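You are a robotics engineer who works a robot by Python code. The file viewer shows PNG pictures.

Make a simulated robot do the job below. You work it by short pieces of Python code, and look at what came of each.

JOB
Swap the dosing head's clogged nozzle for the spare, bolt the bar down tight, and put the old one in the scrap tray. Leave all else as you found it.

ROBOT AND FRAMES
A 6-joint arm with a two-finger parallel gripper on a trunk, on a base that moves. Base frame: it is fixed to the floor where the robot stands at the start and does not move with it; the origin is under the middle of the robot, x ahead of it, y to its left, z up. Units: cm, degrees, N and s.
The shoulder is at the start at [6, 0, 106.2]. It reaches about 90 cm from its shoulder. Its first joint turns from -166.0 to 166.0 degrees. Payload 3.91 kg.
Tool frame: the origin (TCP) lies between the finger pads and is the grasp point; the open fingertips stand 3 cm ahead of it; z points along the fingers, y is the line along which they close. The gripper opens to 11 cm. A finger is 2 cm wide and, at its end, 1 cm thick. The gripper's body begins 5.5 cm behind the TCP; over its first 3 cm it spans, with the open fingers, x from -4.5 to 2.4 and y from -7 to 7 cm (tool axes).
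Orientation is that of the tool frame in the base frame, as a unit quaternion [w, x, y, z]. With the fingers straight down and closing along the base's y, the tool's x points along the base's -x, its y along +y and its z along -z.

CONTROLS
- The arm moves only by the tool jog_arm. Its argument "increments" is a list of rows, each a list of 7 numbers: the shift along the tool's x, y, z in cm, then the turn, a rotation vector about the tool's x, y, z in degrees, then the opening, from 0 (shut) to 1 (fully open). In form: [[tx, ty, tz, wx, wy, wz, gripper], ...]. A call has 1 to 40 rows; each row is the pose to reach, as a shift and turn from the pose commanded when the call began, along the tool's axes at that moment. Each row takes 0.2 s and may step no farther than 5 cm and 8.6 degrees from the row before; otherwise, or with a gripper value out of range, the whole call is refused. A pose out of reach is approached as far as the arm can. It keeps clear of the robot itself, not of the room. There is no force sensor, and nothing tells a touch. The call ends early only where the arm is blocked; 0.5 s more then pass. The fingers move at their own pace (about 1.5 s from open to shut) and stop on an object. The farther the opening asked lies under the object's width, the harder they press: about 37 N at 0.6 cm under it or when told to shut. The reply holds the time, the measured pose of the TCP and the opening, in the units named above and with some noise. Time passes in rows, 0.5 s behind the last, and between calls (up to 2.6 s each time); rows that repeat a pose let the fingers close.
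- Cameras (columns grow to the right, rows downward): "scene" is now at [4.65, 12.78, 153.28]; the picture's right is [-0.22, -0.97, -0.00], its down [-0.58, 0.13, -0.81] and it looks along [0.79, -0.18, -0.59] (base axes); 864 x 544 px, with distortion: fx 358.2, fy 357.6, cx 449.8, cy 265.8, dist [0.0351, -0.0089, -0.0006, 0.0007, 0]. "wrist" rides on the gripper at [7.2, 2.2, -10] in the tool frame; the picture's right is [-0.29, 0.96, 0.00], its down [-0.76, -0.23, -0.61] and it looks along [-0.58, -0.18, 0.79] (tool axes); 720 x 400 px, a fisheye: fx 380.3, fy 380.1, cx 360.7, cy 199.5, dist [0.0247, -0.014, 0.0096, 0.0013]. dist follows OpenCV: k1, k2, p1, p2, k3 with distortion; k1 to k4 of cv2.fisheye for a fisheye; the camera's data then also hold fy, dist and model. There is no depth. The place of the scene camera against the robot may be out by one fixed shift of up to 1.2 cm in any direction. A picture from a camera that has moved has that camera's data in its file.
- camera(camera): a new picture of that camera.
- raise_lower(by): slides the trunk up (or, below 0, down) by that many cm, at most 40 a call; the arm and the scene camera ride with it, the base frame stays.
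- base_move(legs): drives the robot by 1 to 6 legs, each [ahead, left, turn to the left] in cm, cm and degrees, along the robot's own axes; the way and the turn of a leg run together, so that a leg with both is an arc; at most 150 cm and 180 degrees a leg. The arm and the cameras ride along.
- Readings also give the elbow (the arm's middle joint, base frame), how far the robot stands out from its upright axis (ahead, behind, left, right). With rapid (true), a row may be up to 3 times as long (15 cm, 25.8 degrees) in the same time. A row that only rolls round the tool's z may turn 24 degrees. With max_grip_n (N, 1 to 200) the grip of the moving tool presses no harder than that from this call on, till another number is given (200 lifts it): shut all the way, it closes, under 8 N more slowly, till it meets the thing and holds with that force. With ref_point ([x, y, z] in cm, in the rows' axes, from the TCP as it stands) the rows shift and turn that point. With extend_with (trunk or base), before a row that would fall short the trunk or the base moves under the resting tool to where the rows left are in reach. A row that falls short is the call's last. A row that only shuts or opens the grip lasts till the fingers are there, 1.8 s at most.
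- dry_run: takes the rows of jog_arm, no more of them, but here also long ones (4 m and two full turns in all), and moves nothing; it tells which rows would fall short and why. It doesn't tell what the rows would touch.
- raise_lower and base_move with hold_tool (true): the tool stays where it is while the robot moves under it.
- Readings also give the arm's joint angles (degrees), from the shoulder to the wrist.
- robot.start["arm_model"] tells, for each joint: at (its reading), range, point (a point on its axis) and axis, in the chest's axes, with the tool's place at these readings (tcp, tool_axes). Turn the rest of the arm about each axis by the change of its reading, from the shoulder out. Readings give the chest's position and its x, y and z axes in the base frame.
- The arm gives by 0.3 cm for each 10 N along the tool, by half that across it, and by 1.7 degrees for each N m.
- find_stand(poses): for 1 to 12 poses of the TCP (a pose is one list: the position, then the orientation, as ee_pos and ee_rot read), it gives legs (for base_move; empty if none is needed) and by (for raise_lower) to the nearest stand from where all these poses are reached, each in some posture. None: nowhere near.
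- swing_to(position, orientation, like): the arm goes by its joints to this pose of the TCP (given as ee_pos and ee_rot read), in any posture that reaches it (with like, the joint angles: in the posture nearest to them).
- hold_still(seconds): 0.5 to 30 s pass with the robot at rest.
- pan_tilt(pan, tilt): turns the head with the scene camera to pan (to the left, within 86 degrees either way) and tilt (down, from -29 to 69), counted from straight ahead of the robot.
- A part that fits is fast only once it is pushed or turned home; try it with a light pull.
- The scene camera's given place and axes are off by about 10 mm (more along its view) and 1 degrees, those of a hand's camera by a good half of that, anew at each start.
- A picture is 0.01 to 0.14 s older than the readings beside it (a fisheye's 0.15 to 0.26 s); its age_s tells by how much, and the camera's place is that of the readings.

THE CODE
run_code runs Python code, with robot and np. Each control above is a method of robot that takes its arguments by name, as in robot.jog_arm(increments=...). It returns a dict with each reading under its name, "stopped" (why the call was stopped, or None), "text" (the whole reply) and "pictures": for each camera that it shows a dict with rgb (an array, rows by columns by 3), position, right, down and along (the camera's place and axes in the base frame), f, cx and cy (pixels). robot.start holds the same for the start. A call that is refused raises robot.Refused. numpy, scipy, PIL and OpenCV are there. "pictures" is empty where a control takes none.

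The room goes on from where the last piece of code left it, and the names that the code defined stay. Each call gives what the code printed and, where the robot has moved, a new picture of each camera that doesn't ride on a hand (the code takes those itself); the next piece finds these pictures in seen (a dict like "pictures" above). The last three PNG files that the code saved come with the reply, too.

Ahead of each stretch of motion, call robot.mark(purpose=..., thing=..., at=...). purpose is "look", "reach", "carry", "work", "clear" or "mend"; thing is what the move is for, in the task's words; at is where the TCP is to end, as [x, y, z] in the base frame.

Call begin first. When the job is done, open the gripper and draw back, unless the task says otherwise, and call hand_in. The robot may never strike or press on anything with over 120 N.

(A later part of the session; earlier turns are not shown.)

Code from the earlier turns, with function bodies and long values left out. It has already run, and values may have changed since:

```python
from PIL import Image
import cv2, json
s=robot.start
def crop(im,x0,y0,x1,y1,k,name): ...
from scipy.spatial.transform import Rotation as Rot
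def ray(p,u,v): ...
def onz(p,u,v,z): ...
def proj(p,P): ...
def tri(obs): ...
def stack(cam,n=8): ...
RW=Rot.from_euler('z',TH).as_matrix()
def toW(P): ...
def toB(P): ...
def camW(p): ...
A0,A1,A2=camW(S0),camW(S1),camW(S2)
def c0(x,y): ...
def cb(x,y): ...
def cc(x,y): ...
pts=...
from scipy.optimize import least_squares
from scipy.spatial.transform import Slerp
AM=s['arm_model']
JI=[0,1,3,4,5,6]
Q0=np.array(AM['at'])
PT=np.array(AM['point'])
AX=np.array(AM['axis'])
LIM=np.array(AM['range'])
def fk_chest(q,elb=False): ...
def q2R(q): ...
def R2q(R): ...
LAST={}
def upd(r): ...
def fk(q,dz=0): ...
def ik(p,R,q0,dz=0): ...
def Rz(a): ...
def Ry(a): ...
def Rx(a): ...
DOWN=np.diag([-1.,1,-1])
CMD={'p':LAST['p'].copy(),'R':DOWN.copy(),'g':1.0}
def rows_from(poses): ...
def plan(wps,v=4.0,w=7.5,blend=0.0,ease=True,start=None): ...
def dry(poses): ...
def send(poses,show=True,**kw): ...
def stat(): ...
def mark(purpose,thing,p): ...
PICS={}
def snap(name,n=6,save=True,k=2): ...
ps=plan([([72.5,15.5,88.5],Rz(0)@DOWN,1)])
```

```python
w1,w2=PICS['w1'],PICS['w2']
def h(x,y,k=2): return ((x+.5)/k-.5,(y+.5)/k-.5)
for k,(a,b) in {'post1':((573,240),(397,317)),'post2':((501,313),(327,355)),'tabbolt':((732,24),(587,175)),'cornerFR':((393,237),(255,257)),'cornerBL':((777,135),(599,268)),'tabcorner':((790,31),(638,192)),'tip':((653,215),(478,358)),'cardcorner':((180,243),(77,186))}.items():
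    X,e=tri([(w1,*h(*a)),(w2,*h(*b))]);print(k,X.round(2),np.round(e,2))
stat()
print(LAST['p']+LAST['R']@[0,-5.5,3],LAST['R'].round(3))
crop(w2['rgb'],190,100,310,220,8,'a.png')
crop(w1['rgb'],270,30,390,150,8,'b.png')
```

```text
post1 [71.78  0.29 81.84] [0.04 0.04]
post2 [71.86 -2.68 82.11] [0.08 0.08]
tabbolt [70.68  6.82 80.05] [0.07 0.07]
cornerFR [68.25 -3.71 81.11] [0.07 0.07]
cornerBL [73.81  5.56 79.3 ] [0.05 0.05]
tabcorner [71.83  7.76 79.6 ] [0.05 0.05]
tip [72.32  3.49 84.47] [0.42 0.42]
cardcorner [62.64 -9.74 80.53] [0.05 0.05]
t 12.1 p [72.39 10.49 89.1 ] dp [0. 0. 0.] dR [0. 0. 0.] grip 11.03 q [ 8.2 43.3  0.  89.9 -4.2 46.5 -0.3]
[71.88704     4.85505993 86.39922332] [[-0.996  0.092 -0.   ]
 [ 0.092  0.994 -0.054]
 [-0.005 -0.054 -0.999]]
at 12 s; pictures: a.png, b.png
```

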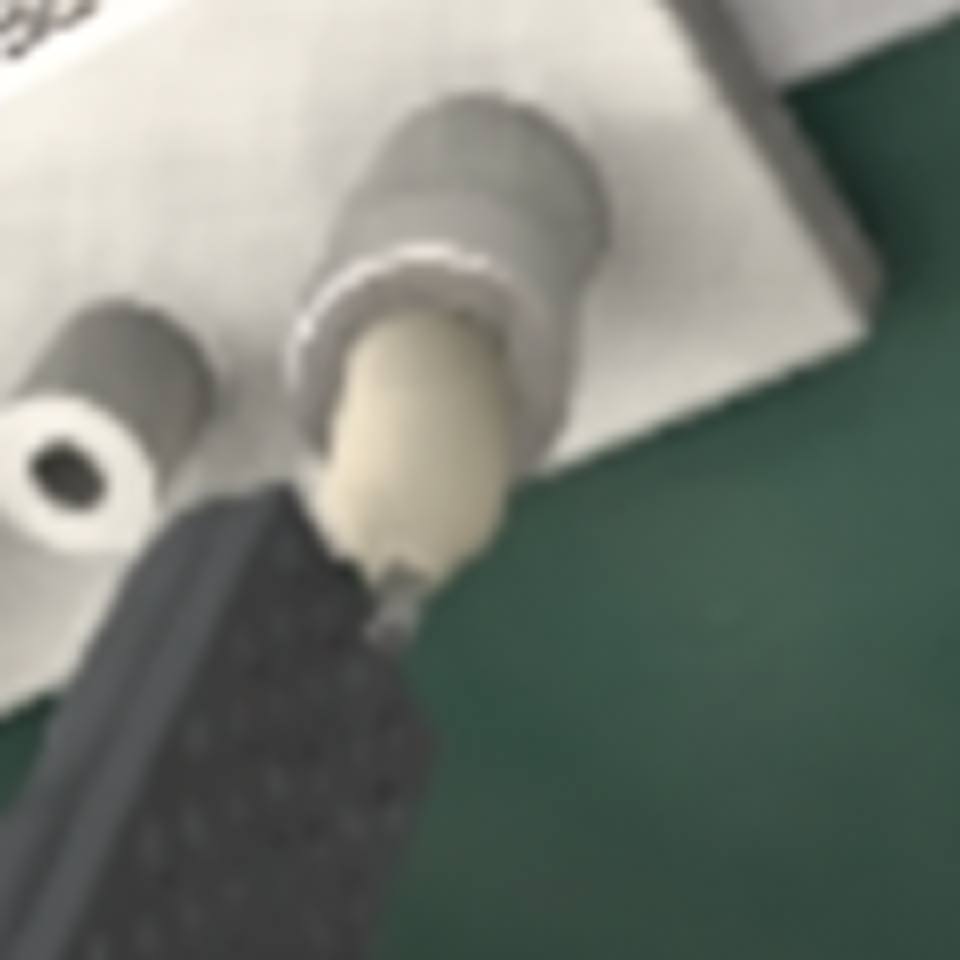

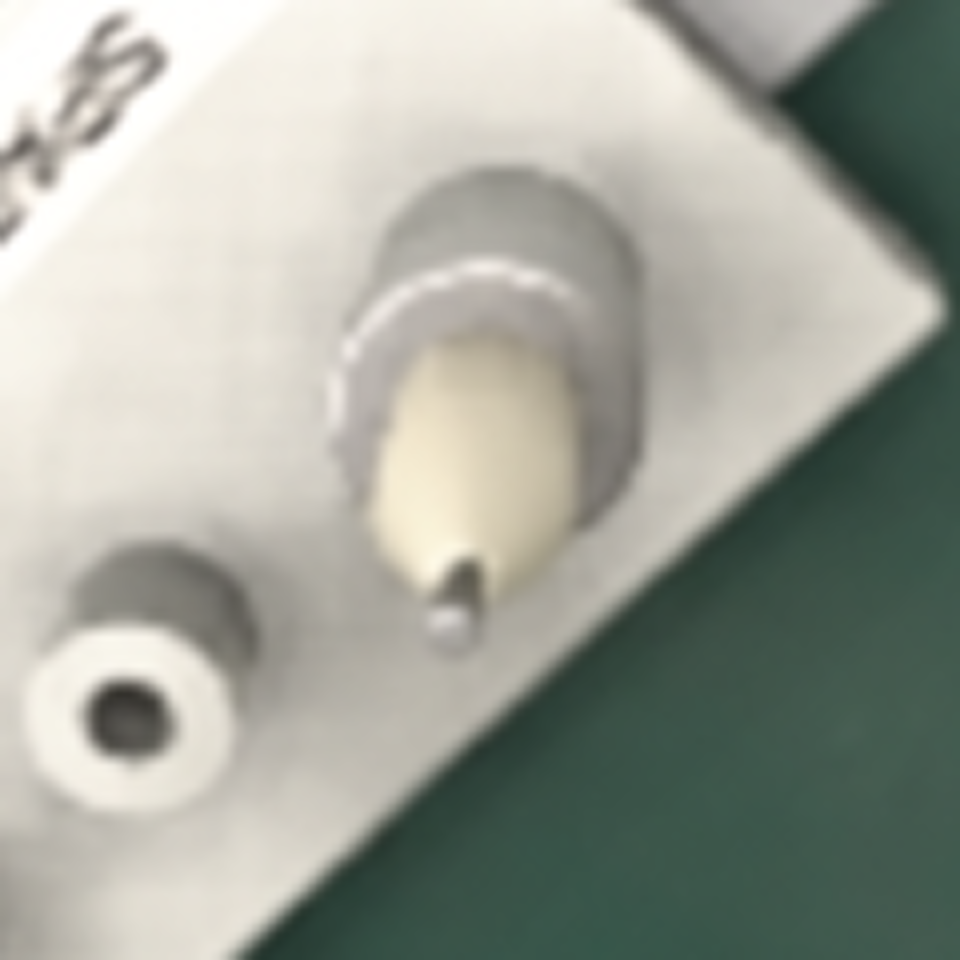

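```python
p=CMD['p'].copy()
ps=plan([(p+[0,-1.6,0],Rz(-5)@DOWN,1,1.5),(p+[0,-1.8,4.4],Rz(-5)@DOWN,1,3)],blend=0.2)
mark('mend','spare nozzle touched by the finger',ps[-1][0])
send(ps); snap('w3');print(LAST['text'])
```

```text
t 13.6 p [72.35  8.46 93.43] dp [-0.05 -0.22 -0.07] dR [ 0.55 -0.15  0.22] grip 11.03 q [12.1 38.9  0.  87.7  0.8 53.4 -8. ]
clock: 13.6
ee_pos: [54.53, -48.29, 93.43]
ee_rot: [0.003, 0.446, 0.895, 0.004]
grip_width: 11.03
joint angles: [12.1, 38.9, 0.0, 87.7, 0.8, 53.4, -8.0]
elbow: [42.23, -26.54, 136.19]
joints allow a turn about the tool's z of: [180.0, -160.0]
trunk travel left (down, up): [-50.3, 8.7]
robot x, y, heading: [27.79, -3.7, -48.5]
stands out: [55.9, 29.6, 29.6, 29.6]
chest position: [28.09, -4.07, 106.19]
chest axes: [[0.6633, -0.7483, -0.0008], [0.7483, 0.6633, -0.0002], [0.0007, -0.0004, 1.0]]
head pan, tilt: [-15.0, 48.0]
at 14 s; pictures: scene, w3.png
```

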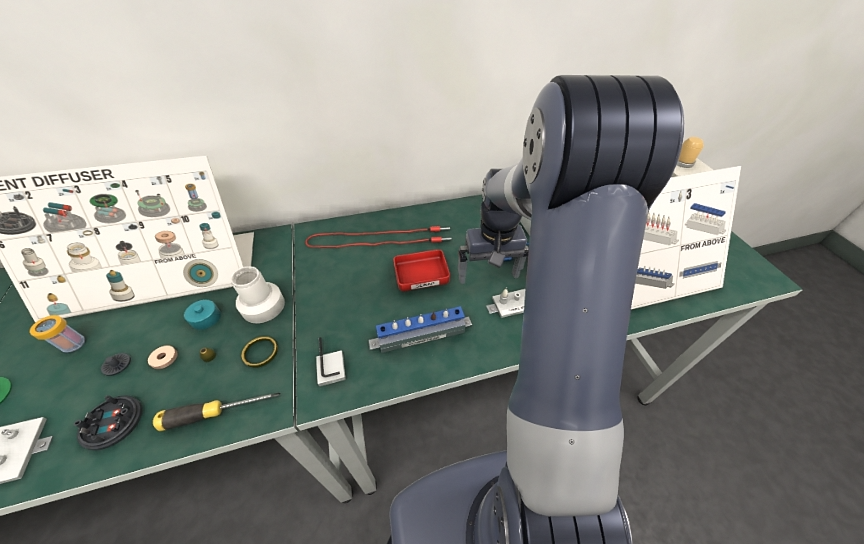

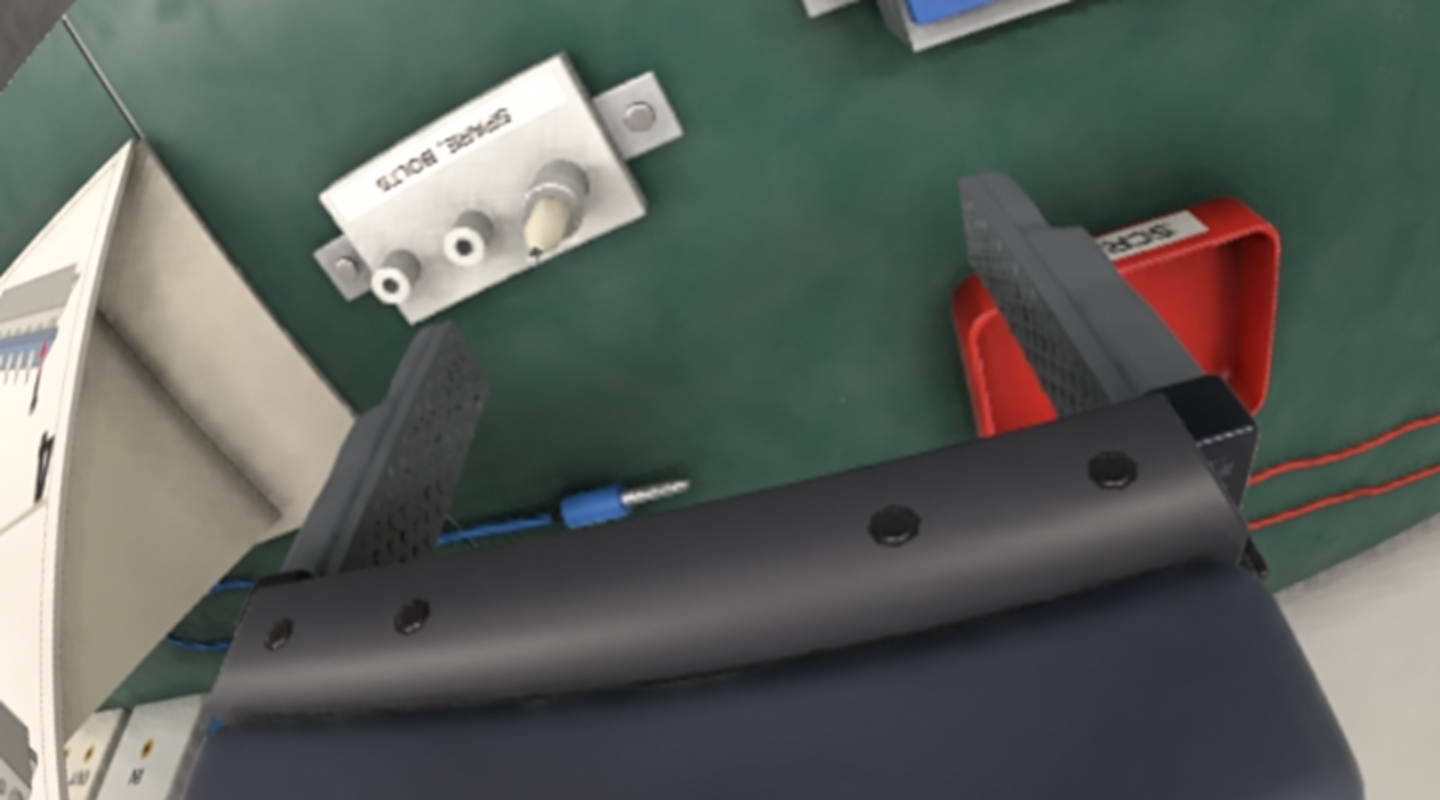

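```python
for k,z in {'scrL':85.3,'scrR':85.3,'n1tip':87.5,'keytip':81,'keybend':81,'keyshort':81,'post1':82,'tabR':80}.items():
    print(k,onz(A2,*pts[k][1],z).round(1))
ps=plan([([68.5,17.5,93.5],Rz(0)@DOWN,1)])
mark('look','right bolt, on the way to the hex key',ps[-1][0])
send(ps); snap('w4');
```

```text
scrL [68.8 33.9 85.3]
scrR [68.9 17.4 85.3]
n1tip [68.5 31.3 87.5]
keytip [73.  47.9 81. ]
keybend [63.6 47.5 81. ]
keyshort [63.3 44.2 81. ]
post1 [71.9  1.3 82. ]
tabR [69.  14.9 80. ]
t 15.2 p [68.47 17.16 93.57] dp [-0.03 -0.34  0.07] dR [ 0.71 -0.18  0.15] grip 11.03 q [ 1.5 33.1  0.  97.8  0.9 48.9 -2.5]
at 15 s; pictures: scene, w4.png
```

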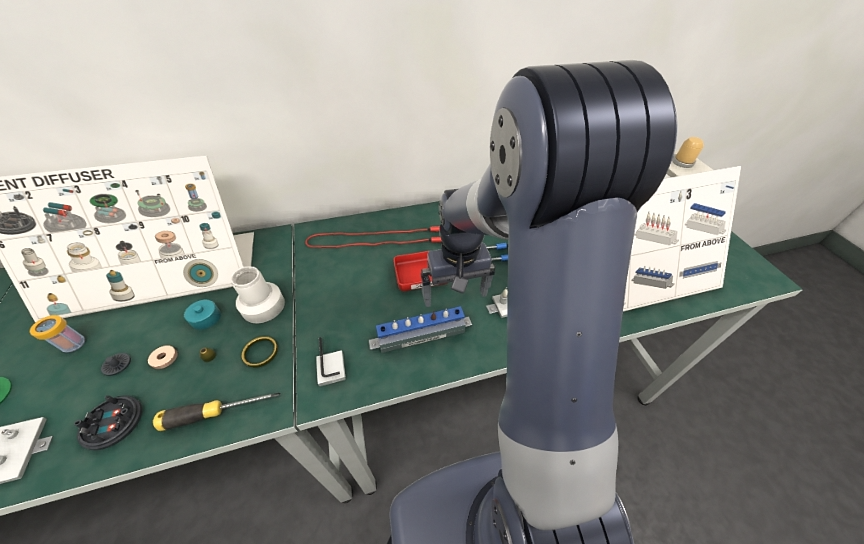

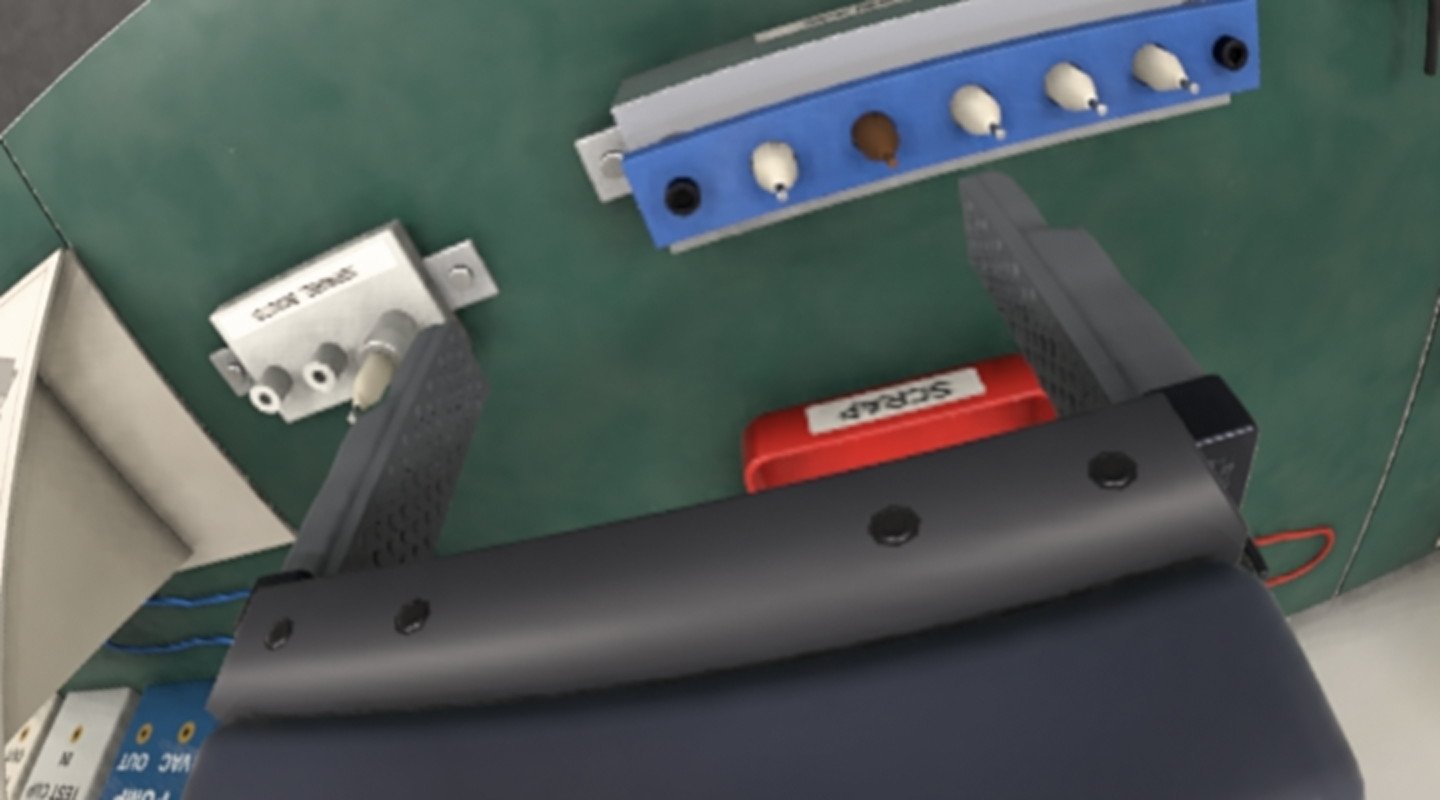

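```python
def zoom(p,u,v,r,k,name,gain=1,gamma=1):
    im=p['rgb'].astype(np.float32)
    M=np.array([[k,0,-(u-r)*k],[0,k,-(v-r)*k]],float)
    c=cv2.warpAffine(im,M,(int(2*r*k),int(2*r*k)),flags=cv2.INTER_CUBIC)
    c=(np.clip(c/255*gain,0,1)**gamma*255).astype(np.uint8)
    if name: Image.fromarray(c).save(name)
    return c
ps=plan([([67.5,33.5,93.5],Rz(22)@DOWN,1)])
mark('look','left bolt, on the way to the hex key',ps[-1][0])
send(ps); snap('w5',n=12);
zoom(PICS['w4'],341,98,16,24,'a.png',gain=3,gamma=.7);
```

```text
t 17.6 p [67.47 33.35 93.57] dp [-0.03 -0.15  0.07] dR [ 0.73 -0.05 -0.15] grip 11.03 q [-20.7  35.    0.   94.4   0.8  50.2  -1.9]
at 18 s; pictures: scene, w5.png, a.png
```

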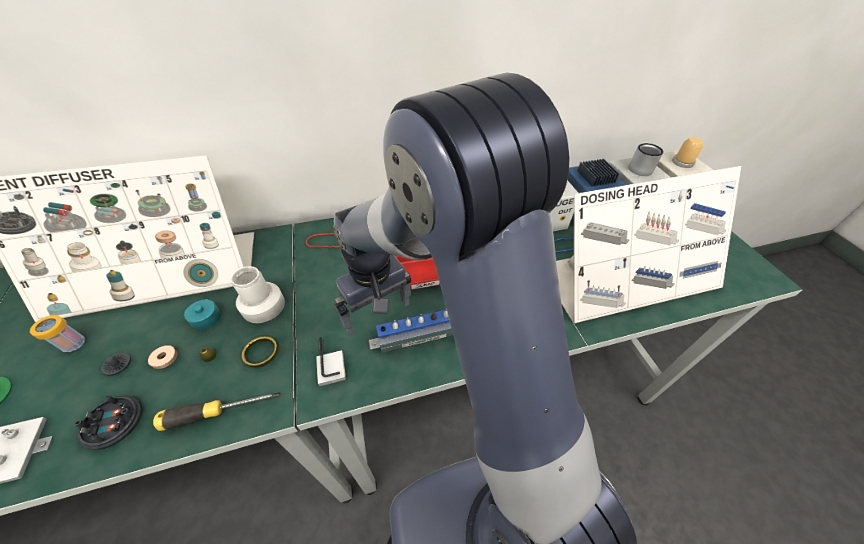

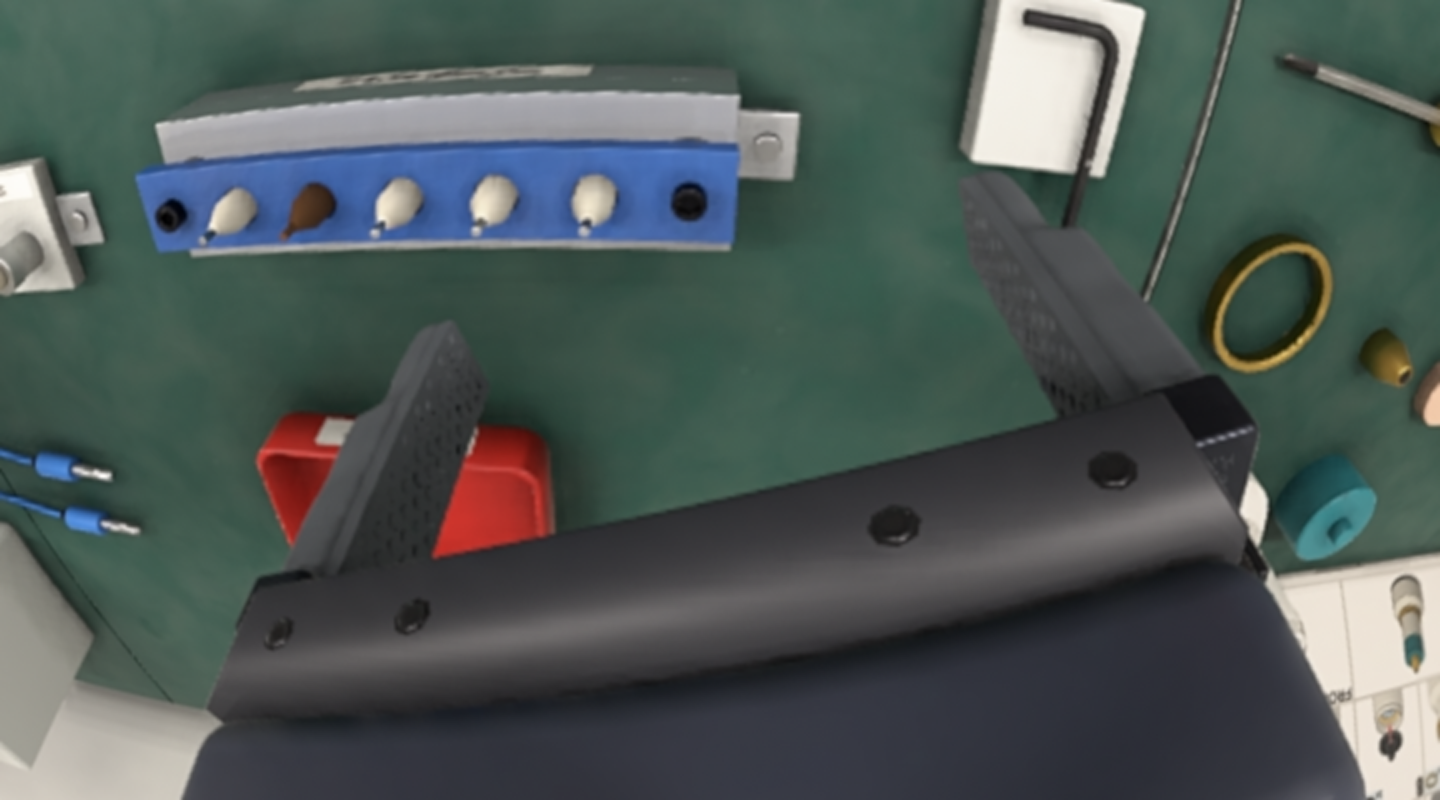

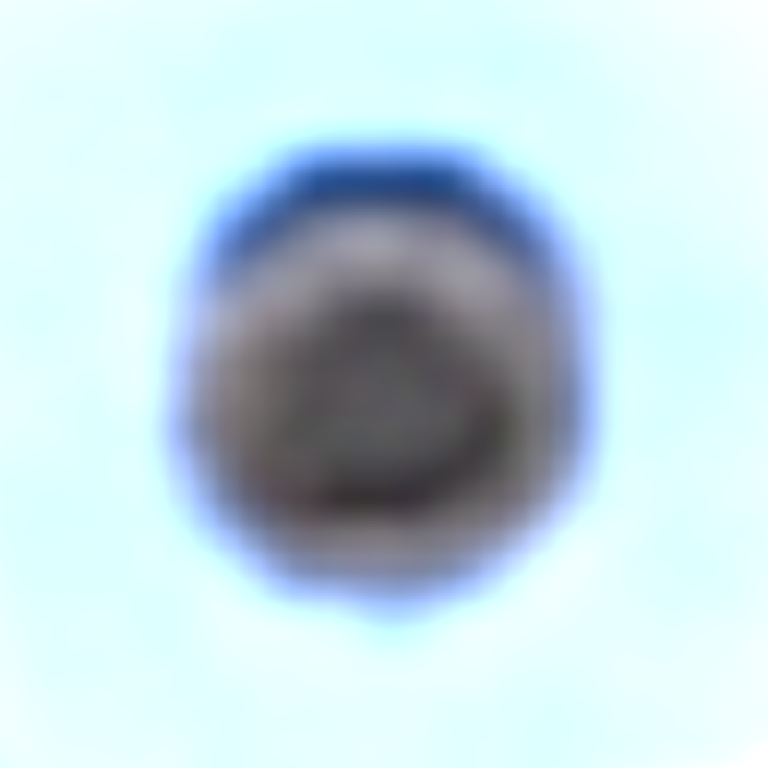

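```python
def sheet(items,name,r=12,k=10,cols=6,gain=1,gamma=1):
    tiles=[]
    for lab,pn,u,v in items:
        c=zoom(PICS[pn],u,v,r,k,None,gain,gamma).copy();m=int(r*k)
        cv2.line(c,(m-8,m),(m+8,m),(255,0,0),1);cv2.line(c,(m,m-8),(m,m+8),(255,0,0),1)
        cv2.putText(c,f'{lab} {pn}',(3,14),0,0.5,(255,255,0),1);c[-1]=0;c[:,-1]=0
        tiles.append(c)
    while len(tiles)%cols: tiles.append(np.zeros_like(tiles[0]))
    Image.fromarray(np.vstack([np.hstack(tiles[i:i+cols]) for i in range(0,len(tiles),cols)])).save(name)
RAW={'post1':{'w1':(573,240),'w2':(397,317),'w3':(464,247),'w4':(320,375)},
'post2':{'w1':(501,313),'w2':(327,355),'w3':(391,286),'w4':(265,399)},
'hFR':{'w1':(391,237),'w2':(253,257),'w3':(318,198),'w4':(209,318)},
'hFL':{'w2':(495,102),'w3':(561,53),'w4':(394,219),'w5':(41,157)},
'hBR':{'w1':(542,353),'w2':(358,388),'w3':(413,325),'w4':(287,423)},
'htab1':{'w1':(791,31),'w2':(639,192),'w3':(684,132),'w4':(499,291),'w5':(104,243)},
'htab2':{'w2':(598,123),'w3':(653,71),'w4':(470,239),'w5':(90,192)},
'barBR':{'w2':(897,85),'w3':(914,24),'w4':(658,249),'w5':(159,252)},
'barFR':{'w4':(622,156),'w5':(136,175)},
'barBL':{'w4':(1260,88),'w5':(735,245)},
'baseBR':{'w2':(901,110),'w3':(916,52),'w4':(673,254),'w5':(193,256)},
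'baseFR':{'w4':(610,108),'w5':(156,124)},
'baseBL':{'w4':(1230,102),'w5':(730,251)},
'n5':{'w4':(782,195),'w5':(203,241)},'n3':{'w4':(1001,134),'w5':(375,233)},'n2':{'w4':(1102,109),'w5':(477,231)},'n1':{'w4':(1194,89),'w5':(584,230)},
'card':{'w1':(181,243),'w2':(77,186),'w3':(135,138),'w4':(62,249)}}
OBS={k:{pn:h(*uv) for pn,uv in d.items()} for k,d in RAW.items()}
def blob(pn,u,v,r,dark=True):
    g=PICS[pn]['rgb'].astype(float).mean(2)
    for _ in range(4):
        yy,xx=np.mgrid[int(v)-r-1:int(v)+r+3,int(u)-r-1:int(u)+r+3]
        m=np.clip(r+.5-np.hypot(xx-u,yy-v),0,1);a=g[yy,xx]*(-1 if dark else 1)
        lo,hi=np.percentile(a[m>0],[10,95]);wt=np.clip((a-lo)/(hi-lo)-.3,0,.4)*m
        u,v=(wt*xx).sum()/wt.sum(),(wt*yy).sum()/wt.sum()
    return u,v
for k in('post1','post2'):
    for pn,uv in OBS[k].items(): OBS[k][pn]=blob(pn,*uv,7 if pn!='w4' else 6)
items=[(k,pn,*uv) for k,d in OBS.items() for pn,uv in d.items()]
sheet(items[:30],'a.png');sheet(items[30:],'b.png')
```

```text
at 18 s; pictures: a.png, b.png
```

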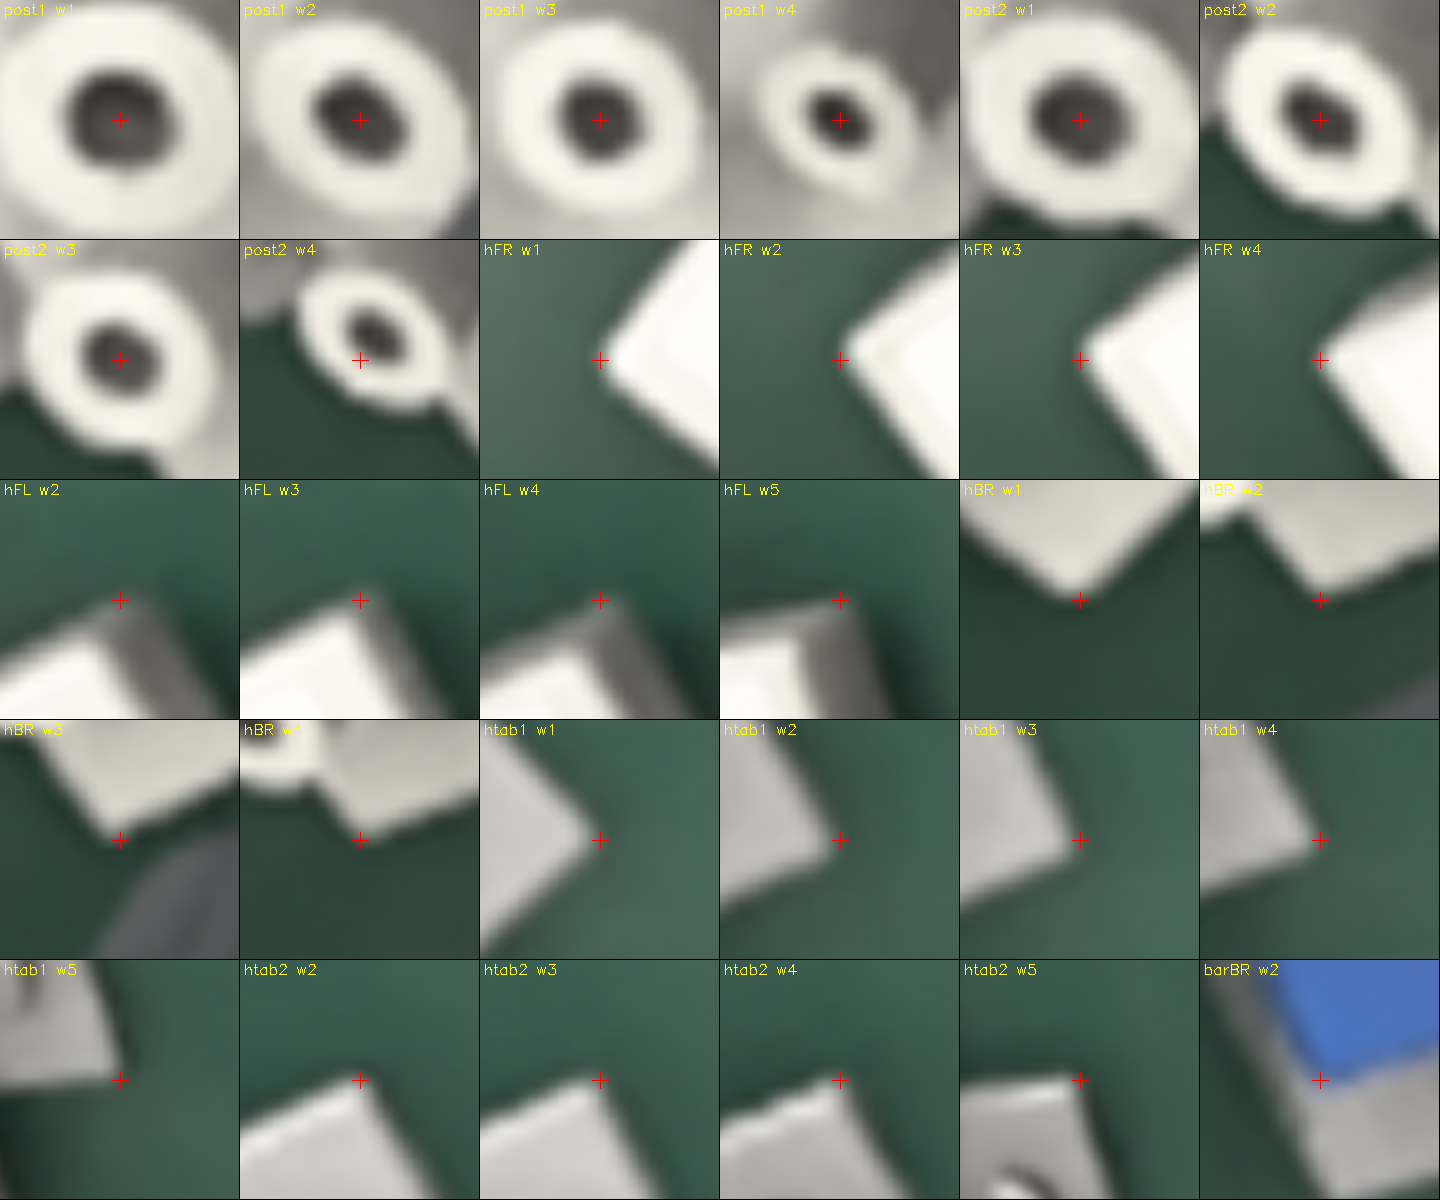

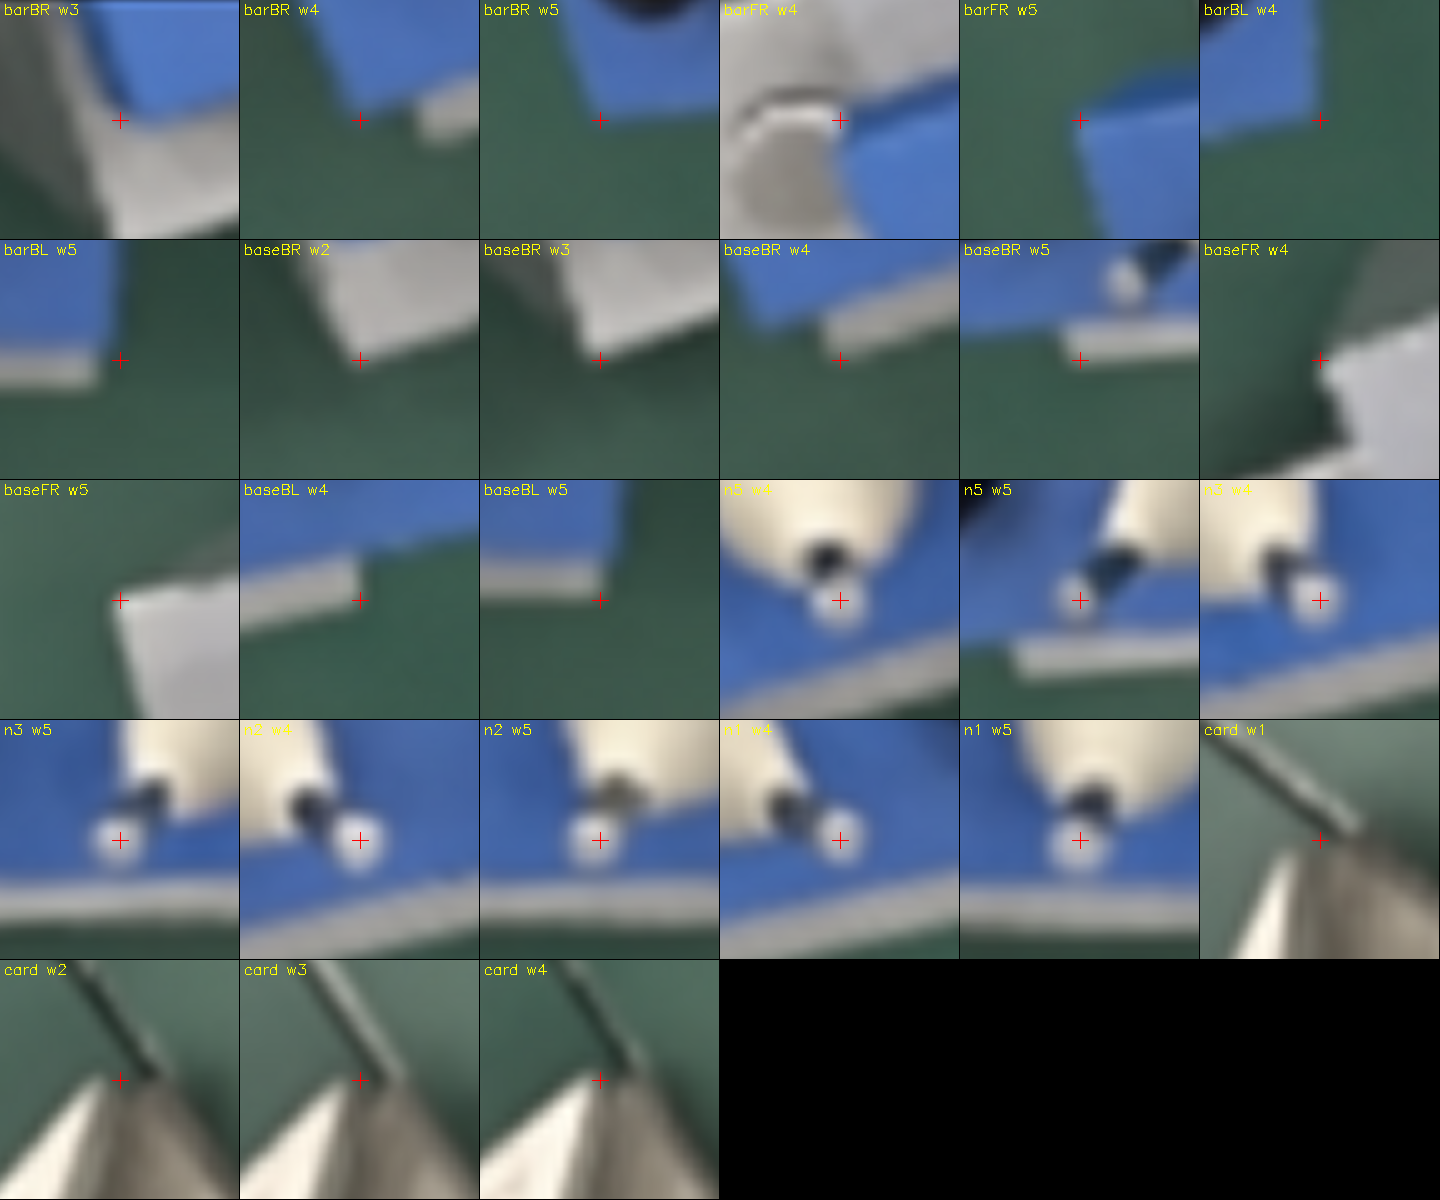

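```python
def adj(k,pn,dx,dy): u,v=OBS[k][pn];OBS[k][pn]=(u+dx/10,v+dy/10)
for a in [('post2','w4',17,-22),('hFR','w1',-2,0),('hFR','w2',0,-4),('hFR','w3',-2,-2),('hFR','w4',-3,-2),('hFL','w2',2,-6),('hFL','w3',5,-10),('hFL','w4',10,-4),('hFL','w5',8,-3),
 ('hBR','w1',0,2),('hBR','w2',0,0),('hBR','w3',-3,3),('hBR','w4',0,4),('htab1','w1',0,-2),('htab1','w2',-3,10),('htab1','w3',0,12),('htab1','w4',0,3),('htab1','w5',3,-3),
 ('htab2','w2',3,-7),('htab2','w3',-2,-4),('htab2','w4',3,-2),('htab2','w5',-4,-6),('barBR','w2',6,12),('barBR','w3',22,8),('barBR','w4',-8,0),('barBR','w5',-4,2),('barFR','w4',-5,18),('barFR','w5',-6,4),('barBL','w4',-2,-4),('barBL','w5',-8,-8),
 ('baseBR','w2',-3,8),('baseBR','w3',-8,2),('baseBR','w4',-10,-2),('baseBR','w5',-9,5),('baseFR','w4',-2,5),('baseFR','w5',-8,-3),('baseBL','w4',0,-2),('baseBL','w5',2,0),('n5','w4',0,4),('n5','w5',-3,-3),('n3','w4',-3,1),('n3','w5',-2,1),('n2','w4',-2,2),('n2','w5',-3,0),('n1','w4',0,-3),('n1','w5',-1,5)]: adj(*a)
del OBS['card']
MOUNT=np.zeros(6);PERT={}
def corr(p,m=None,d=None):
    m=MOUNT if m is None else m
    R=np.stack([p['right'],p['down'],p['along']],1);U,_,Vt=np.linalg.svd(R);R=U@Vt
    pos=p['position']+R@m[:3];R=R@Rot.from_rotvec(np.radians(m[3:6])).as_matrix()
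    if d is not None:
        Rd=Rot.from_rotvec(np.radians(d[3:])).as_matrix();pos=p['tp']+Rd@(pos-p['tp'])+d[:3];R=Rd@R
    q=dict(p);q.update(position=pos,right=R[:,0],down=R[:,1],along=R[:,2]);return q
def C(pn): return corr(PICS[pn],None,PERT.get(pn))
def BA(sp=0.03,sr=0.06,spx=0.35,verbose=True):
    global MOUNT,PERT,PTS,COV
    ks=[k for k in OBS if len(OBS[k])>1];pns=sorted({pn for k in ks for pn in OBS[k]})
    X0=np.array([tri([(C(pn),*uv) for pn,uv in OBS[k].items()])[0] for k in ks])
    idx={pn:[i for i,k in enumerate(ks) if pn in OBS[k]] for pn in pns}
    def f(x,det=False):
        m=x[:6];D=x[6:6+6*len(pns)].reshape(-1,6);X=x[6+6*len(pns):].reshape(-1,3);res=[m[:3]/0.5,m[3:]/0.5,(D[:,:3]/sp).ravel(),(D[:,3:]/sr).ravel()]
        for j,pn in enumerate(pns):
            e=proj(corr(PICS[pn],m,D[j]),X[idx[pn]])-np.array([OBS[ks[i]][pn] for i in idx[pn]])
            if det: print(pn,'rms',np.sqrt((e**2).mean()).round(2),'worst',ks[idx[pn][np.abs(e).max(1).argmax()]],np.abs(e).max().round(2),D[j].round(3))
            res.append(e.ravel()/spx)
        return np.concatenate(res)
    o=least_squares(f,np.r_[MOUNT,np.zeros(6*len(pns)),X0.ravel()],loss='soft_l1',f_scale=2)
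    x=o.x;MOUNT=x[:6];PERT={pn:x[6+6*j:12+6*j] for j,pn in enumerate(pns)};PTS=dict(zip(ks,x[6+6*len(pns):].reshape(-1,3)))
    COV=np.linalg.inv(o.jac.T@o.jac);sd=np.sqrt(np.diag(COV))
    print('mount',MOUNT.round(3),'sd',sd[:6].round(3))
    if verbose:
        f(x,True)
        for i,k in enumerate(ks): print(k,PTS[k].round(2),sd[6+6*len(pns)+3*i:][:3].round(2))
BA()
for pn in PICS:
    p=PICS[pn];print(p['tR'].T@(p['position']-p['tp']),p['tR'].T@p['along'],p['tR'].T@p['right'])
```

```text
mount [ 0.521 -0.093 -0.551 -1.385  0.957  0.3  ] sd [0.172 0.299 0.4   0.318 0.279 0.199]
w1 rms 0.25 worst hFR 0.59 [ 0.029  0.007  0.023 -0.007 -0.011  0.04 ]
w2 rms 0.23 worst hFL 0.47 [-0.02   0.022  0.003  0.003  0.    -0.065]
w3 rms 0.27 worst hFR 0.78 [-0.025 -0.009 -0.145  0.024  0.014  0.036]
w4 rms 0.23 worst barFR 0.49 [ 0.009 -0.043  0.074 -0.063 -0.023 -0.062]
w5 rms 0.23 worst barFR 0.74 [ 0.008  0.017 -0.016  0.035  0.015  0.046]
post1 [72.59  0.39 81.41] [0.2  0.18 0.47]
post2 [72.76 -2.98 81.35] [0.21 0.19 0.47]
hFR [68.91 -4.36 79.94] [0.19 0.19 0.47]
hFL [68.42  5.86 79.2 ] [0.17 0.17 0.47]
hBR [75.04 -4.06 80.05] [0.23 0.21 0.48]
htab1 [72.6   8.36 79.35] [0.19 0.19 0.47]
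htab2 [70.17  8.29 79.32] [0.17 0.18 0.47]
barBR [70.34 15.79 84.47] [0.18 0.19 0.47]
barFR [67.46 15.77 84.54] [0.17 0.19 0.47]
barBL [69.54 34.86 84.48] [0.24 0.21 0.53]
baseBR [71.49 15.81 82.77] [0.18 0.2  0.47]
baseFR [66.43 15.6  82.72] [0.17 0.18 0.48]
baseBL [70.68 34.95 82.73] [0.24 0.22 0.54]
n5 [68.71 19.67 86.82] [0.18 0.19 0.48]
n3 [68.47 25.27 86.85] [0.2  0.19 0.49]
n2 [68.38 28.08 86.8 ] [0.21 0.19 0.5 ]
n1 [68.25 30.86 86.82] [0.22 0.2  0.51]
[  7.24845222   2.24333972 -10.09456623] [-0.58245448 -0.17526882  0.79375783] [-0.29045518  0.95688738 -0.00178502]
[ 7.14132872  2.21318665 -9.99625574] [-0.58176951 -0.17398645  0.79447689] [-2.87363094e-01  9.57907115e-01 -6.25541785e-04]
[  7.19773332   2.37267205 -10.09013688] [-0.58025533 -0.17686425  0.79494571] [-2.91676807e-01  9.56570298e-01 -6.52384181e-05]
[ 7.15349909  2.34517014 -9.88489392] [-0.58148856 -0.1785894   0.79373341] [-0.29064569  0.95684369  0.0024011 ]
[  7.13732193   2.1331294  -10.04548628] [-0.58322764 -0.17777024  0.79272316] [-2.90917169e-01  9.56778255e-01  5.58891117e-04]
at 18 s; pictures: none, as the robot has not moved
```

```python
Rm=np.mean([p['tR'].T@np.stack([p['right'],p['down'],p['along']],1) for p in PICS.values()],0);U,_,Vt=np.linalg.svd(Rm);RM0=U@Vt
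PM0=np.array([7.2,2.2,-10.])
def retie(p):
    if 'gpos' not in p: p['gpos']=p['position'];p['gR']=np.stack([p['right'],p['down'],p['along']],1)
    R=p['tR']@RM0;p.update(position=p['tp']+p['tR']@PM0,right=R[:,0],down=R[:,1],along=R[:,2])
for p in PICS.values(): retie(p)
_snap=snap
def snap(name,n=8,save=True,k=2):
    p=_snap(name,n,save,k);retie(p);return p
BA(sp=0.06,sr=0.1)
for pn,p in PICS.items():
    fp,fR=fk(p['q'])
    print(pn,'cam-ee',(p['gpos']-p['position']).round(2),np.degrees(Rot.from_matrix(p['gR']@(p['tR']@RM0).T).as_rotvec()).round(2),'fk-ee',(fp-p['tp']).round(2),np.degrees(Rot.from_matrix(fR@p['tR'].T).as_rotvec()).round(2))
```

```text
mount [ 0.487 -0.136 -0.033 -0.817  0.665  0.11 ] sd [0.245 0.348 0.406 0.38  0.34  0.277]
w1 rms 0.2 worst hFR 0.51 [ 0.04  -0.015  0.092 -0.03  -0.007  0.044]
w2 rms 0.23 worst hBR 0.47 [-0.012 -0.011 -0.049 -0.027 -0.041  0.042]
w3 rms 0.21 worst hFR 0.52 [-0.029  0.031 -0.135  0.101  0.044 -0.048]
w4 rms 0.21 worst barFR 0.55 [-0.022 -0.005  0.061 -0.089 -0.032 -0.015]
w5 rms 0.22 worst barFR 0.87 [ 0.025  0.001  0.008  0.042  0.033 -0.013]
post1 [72.55  0.14 80.95] [0.3  0.26 0.51]
post2 [72.7  -3.19 80.92] [0.31 0.27 0.52]
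hFR [68.87 -4.59 79.55] [0.29 0.27 0.53]
hFL [68.39  5.55 78.67] [0.27 0.24 0.51]
hBR [74.94 -4.24 79.65] [0.34 0.3  0.54]
htab1 [72.58  8.06 78.78] [0.3  0.26 0.51]
htab2 [70.15  7.98 78.74] [0.28 0.25 0.51]
barBR [70.41 15.52 83.83] [0.27 0.26 0.49]
barFR [67.51 15.49 83.9 ] [0.26 0.25 0.49]
barBL [69.56 34.75 83.86] [0.33 0.31 0.54]
baseBR [71.55 15.53 82.1 ] [0.28 0.27 0.5 ]
baseFR [66.45 15.32 82.1 ] [0.25 0.24 0.5 ]
baseBL [70.68 34.83 82.1 ] [0.34 0.31 0.54]
n5 [68.81 19.43 86.16] [0.27 0.26 0.49]
n3 [68.56 25.11 86.19] [0.28 0.27 0.5 ]
n2 [68.46 27.95 86.15] [0.29 0.28 0.51]
n1 [68.32 30.76 86.18] [0.3  0.28 0.51]
w1 cam-ee [-0.03  0.06  0.09] [ 0.07 -0.09 -0.01] fk-ee [-0.28 -0.27  0.17] [ 0.05  0.02 -0.31]
w2 cam-ee [ 0.06  0.01 -0.  ] [0.06 0.05 0.17] fk-ee [-0.11  0.02  0.09] [-0.06  0.1   0.02]
w3 cam-ee [0.02 0.17 0.09] [ 0.05  0.09 -0.09] fk-ee [-0.06  0.23  0.14] [ 0.    0.05 -0.05]
w4 cam-ee [ 0.05  0.15 -0.11] [-0.13  0.02 -0.03] fk-ee [-0.02  0.08  0.09] [-0.11  0.    0.01]
w5 cam-ee [ 0.08 -0.04  0.05] [-0.02 -0.12 -0.04] fk-ee [-0.02  0.    0.1 ] [-0.09 -0.07 -0.01]
at 18 s; pictures: none, as the robot has not moved
```

```python
p=C('w5')
for z in (80,80.5,81):
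    print(z,{k:onz(p,*h(*uv),z).round(2) for k,uv in {'short':(1025,17),'bend':(1115,31),'tip':(1069,226),'bBR':(970,160),'bBL':(1105,178),'bFL':(1146,9)}.items()})
print(onz(C('w4'),*h(1431,74),80.5), tri([(C('w4'),*h(1431,74)),(p,*h(1069,226))]))
zoom(PICS['w5'],540,58,62,9,'a.png',gain=2,gamma=.7);
zoom(PICS['w5'],344,101,14,28,'b.png',gain=4,gamma=.8);
```

```text
80 {'short': array([62.32, 43.42, 80.  ]), 'bend': array([62.05, 46.73, 80.  ]), 'tip': array([69.36, 47.17, 80.  ]), 'bBR': array([67.47, 42.69, 80.  ]), 'bBL': array([67.28, 48.  , 80.  ]), 'bFL': array([61.03, 47.68, 80.  ])}
80.5 {'short': array([62.27, 43.2 , 80.5 ]), 'bend': array([62.01, 46.44, 80.5 ]), 'tip': array([69.15, 46.87, 80.5 ]), 'bBR': array([67.31, 42.48, 80.5 ]), 'bBL': array([67.12, 47.69, 80.5 ]), 'bFL': array([61.  , 47.37, 80.5 ])}
81 {'short': array([62.22, 42.97, 81.  ]), 'bend': array([61.96, 46.14, 81.  ]), 'tip': array([68.95, 46.57, 81.  ]), 'bBR': array([67.15, 42.28, 81.  ]), 'bBL': array([66.96, 47.37, 81.  ]), 'bFL': array([60.98, 47.06, 81.  ])}
[71.39554322 46.88242542 80.5       ] (array([70.64553057, 47.5643622 , 79.60943688]), [np.float64(1.0493605401056203), np.float64(1.0493605401056243)])
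at 18 s; pictures: a.png, b.png
```

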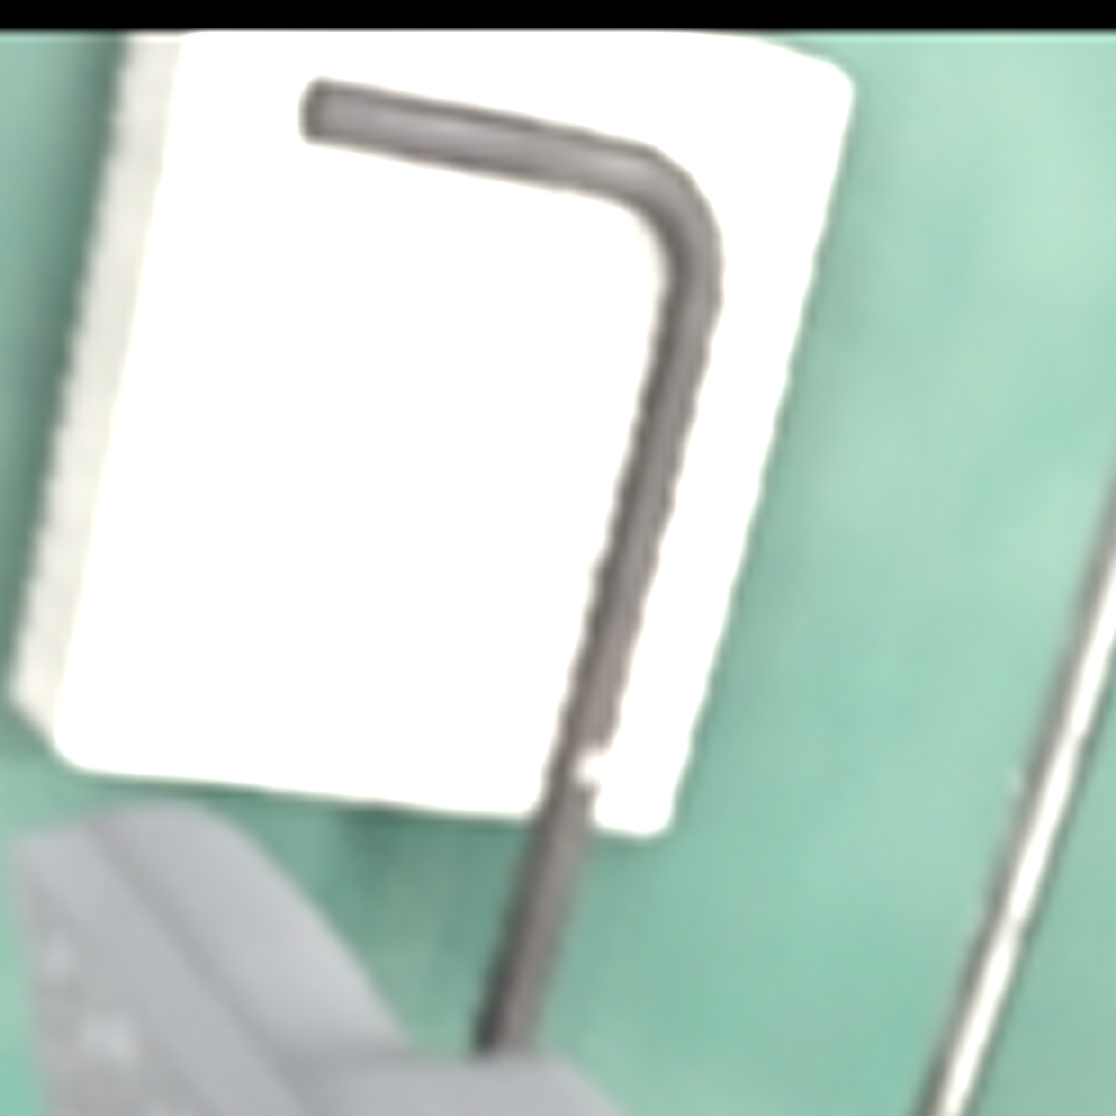

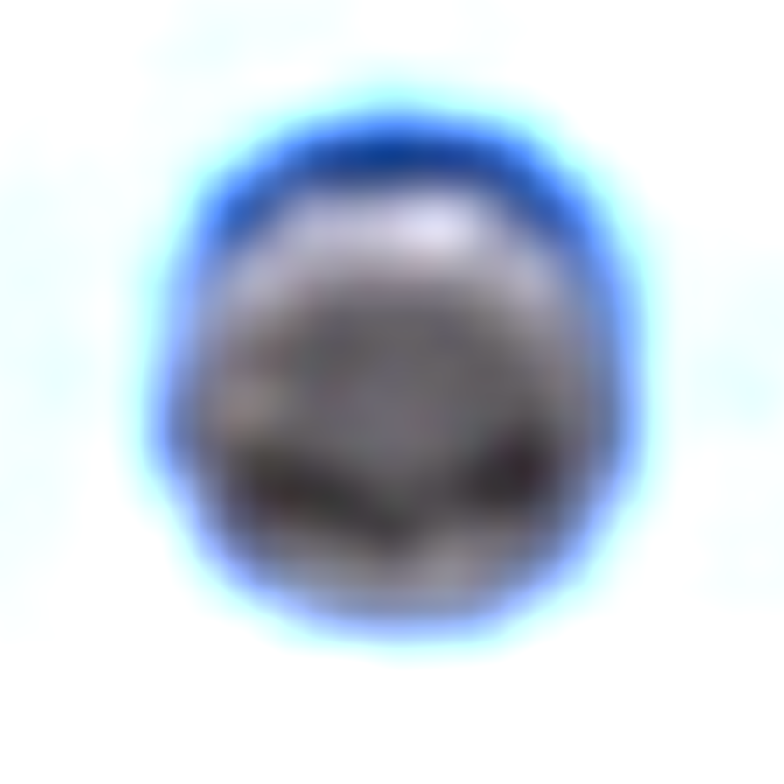

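```python
def toolK(phi,th,sig=-1):
    ph,t=np.radians([phi,th]);a,s_,n=np.eye(3)[0],-np.eye(3)[1],np.eye(3)[2]   # K axes: x=long arm, -y=short arm, z=n
    z=np.cos(t)*(-np.cos(ph)*n+np.sin(ph)*s_)-np.sin(t)*a;y=sig*(np.cos(ph)*s_+np.sin(ph)*n)
    return np.stack([np.cross(y,z),y,z],1)
def box(x,y,z,n=5):
    return np.array(np.meshgrid(np.linspace(*x,n),np.linspace(*y,n),np.linspace(*z,n))).reshape(3,-1).T
def hand_pts(op):
    o=op/2
    return {'fing':np.vstack([box((-1,1),(sg*o,sg*(o+1)),(0.5,3)) for sg in(1,-1)]+[box((-1.1,1.1),(sg*o,sg*(o+1.8)),(-5.5,0.5)) for sg in(1,-1)]),
      'body':box((-4.5,2.4),(-7,7),(-8.5,-5.5),9),'back':box((-4.5,4),(-7,7),(-13,-8.5),9),'cam':box((5,9.6),(0,4.4),(-13.5,-8.5))}
def ikw(p,R,seeds=None,dz=0):
    out=[]
    for q0 in seeds or [[0,40,0,90,a,b,c] for a,b in((0,50),(90,60),(-90,60),(0,-50),(90,-60),(-90,-60)) for c in(-120,0,120)]:
        q,e=ik(p,R,q0,dz);q=(q+180)%360-180
        if e<0.05 and all(LIM[j,0]<=q[j]<=LIM[j,1] for j in JI) and not any(np.abs(q-o).max()<2 for o in out): out.append(q)
    return out
cam0=corr(dict(position=PM0,right=RM0[:,0],down=RM0[:,1],along=RM0[:,2],**{k:PICS['w1'][k] for k in('f','fy','cx','cy','dist','model')}))
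bend=np.array([62.0,46.45,80.5]);RK=Rz(2.7)
for th in(-30,-35,-40):
    RtK=toolK(30,th);gK=np.array([7.0,0,0]);tcpK=gK-RtK@[0,0,2.55];tipK=np.array([0,-3.25,0])
    tipT=RtK.T@(tipK-tcpK);print('theta',th,'tip',tipT.round(2),proj(cam0,tipT).round(0),'bend',proj(cam0,RtK.T@(-tcpK)).round(0))
    R=RK@RtK;p=bend+RK@tcpK
    print(' pick',[q.round(0) for q in ikw(p,R)],{k:round((p+v@R.T)[:,2].min(),2) for k,v in hand_pts(1.3).items()})
    if th!=-35: continue
    for nm,B,als in(('L',[68.2,33.6,84.1],(120,150,180,210,240)),('R',[69,16.7,84.1],(250,280,310,340,370))):
        for al in als:
            RKu=Rz(al)@Rx(90);R=RKu@RtK;p=np.array(B)-R@tipT
            print(nm,al,(p-20.5*R[:,2]).round(0),[q.round(0) for q in ikw(p,R)])
    print({k:round((p+v@R.T)[:,2].min(),2) for k,v in hand_pts(.5).items()})
```

```text
theta -30 tip [ 6.87 -2.81  0.46] [[174.  26.]] bend [[261.  26.]]
 pick [array([-52.,  61.,   0.,  82., 124., -53., -97.]), array([-52.,  61.,   0.,  82., -56.,  53.,  83.])] {'fing': np.float64(78.9), 'body': np.float64(82.0), 'back': np.float64(83.56), 'cam': np.float64(82.43)}
theta -35 tip [ 6.67 -2.81 -0.13] [[169.  38.]] bend [[261.  43.]]
 pick [array([-54.,  61.,   0.,  85., 117., -52., -90.]), array([-54.,  61.,   0.,  85., -63.,  52.,  90.])] {'fing': np.float64(78.86), 'body': np.float64(81.52), 'back': np.float64(82.85), 'cam': np.float64(81.37)}
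L 120 [85. 36. 97.] []
L 150 [82. 45. 97.] []
L 180 [74. 50. 97.] [array([ -34.,   70.,    0.,   61.,  -17.,  113., -122.]), array([ -34.,   71.,    0.,   61.,  163., -113.,   58.])]
L 210 [65. 51. 97.] [array([ -41.,   64.,    0.,   78.,  -36.,   96., -132.]), array([-41.,  64.,   0.,  78., 144., -96.,  48.])]
L 240 [57. 47. 97.] [array([ -45.,   58.,    0.,   96.,  -59.,   78., -133.]), array([-45.,  58.,   0.,  96., 121., -78.,  47.])]
R 250 [56. 28. 97.] [array([ -20.,   53.,    0.,  117.,  -97.,   64., -118.]), array([-20.,  53.,   0., 117.,  83., -64.,  62.])]
R 280 [52. 20. 97.] [array([  -4.,   53.,    0.,  127., -147.,   66., -108.]), array([ -4.,  54.,   0., 127.,  33., -66.,  72.])]
R 310 [52. 11. 97.] [array([  16.,   53.,    0.,  124.,  162.,   63., -107.]), array([ 16.,  53.,   0., 124., -18., -63.,  73.])]
R 340 [58.  3. 97.] [array([ 26.,  54.,   0., 111., 116.,  59., -94.]), array([ 26.,  54.,   0., 111., -64., -59.,  86.])]
R 370 [66. -0. 97.] [array([ 26.,  58.,   0.,  94.,  81.,  68., -78.]), array([ 26.,  58.,   0.,  94., -99., -68., 102.])]
{'fing': np.float64(85.8), 'body': np.float64(83.9), 'back': np.float64(84.67), 'cam': np.float64(89.12)}
theta -40 tip [ 6.41 -2.81 -0.7 ] [[164.  52.]] bend [[262.  64.]]
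 pick [array([-55.,  62.,   0.,  88., 109., -52., -82.]), array([-55.,  62.,   0.,  88., -71.,  52.,  98.])] {'fing': np.float64(78.82), 'body': np.float64(81.0), 'back': np.float64(82.1), 'cam': np.float64(80.29)}
at 18 s; pictures: none, as the robot has not moved
```

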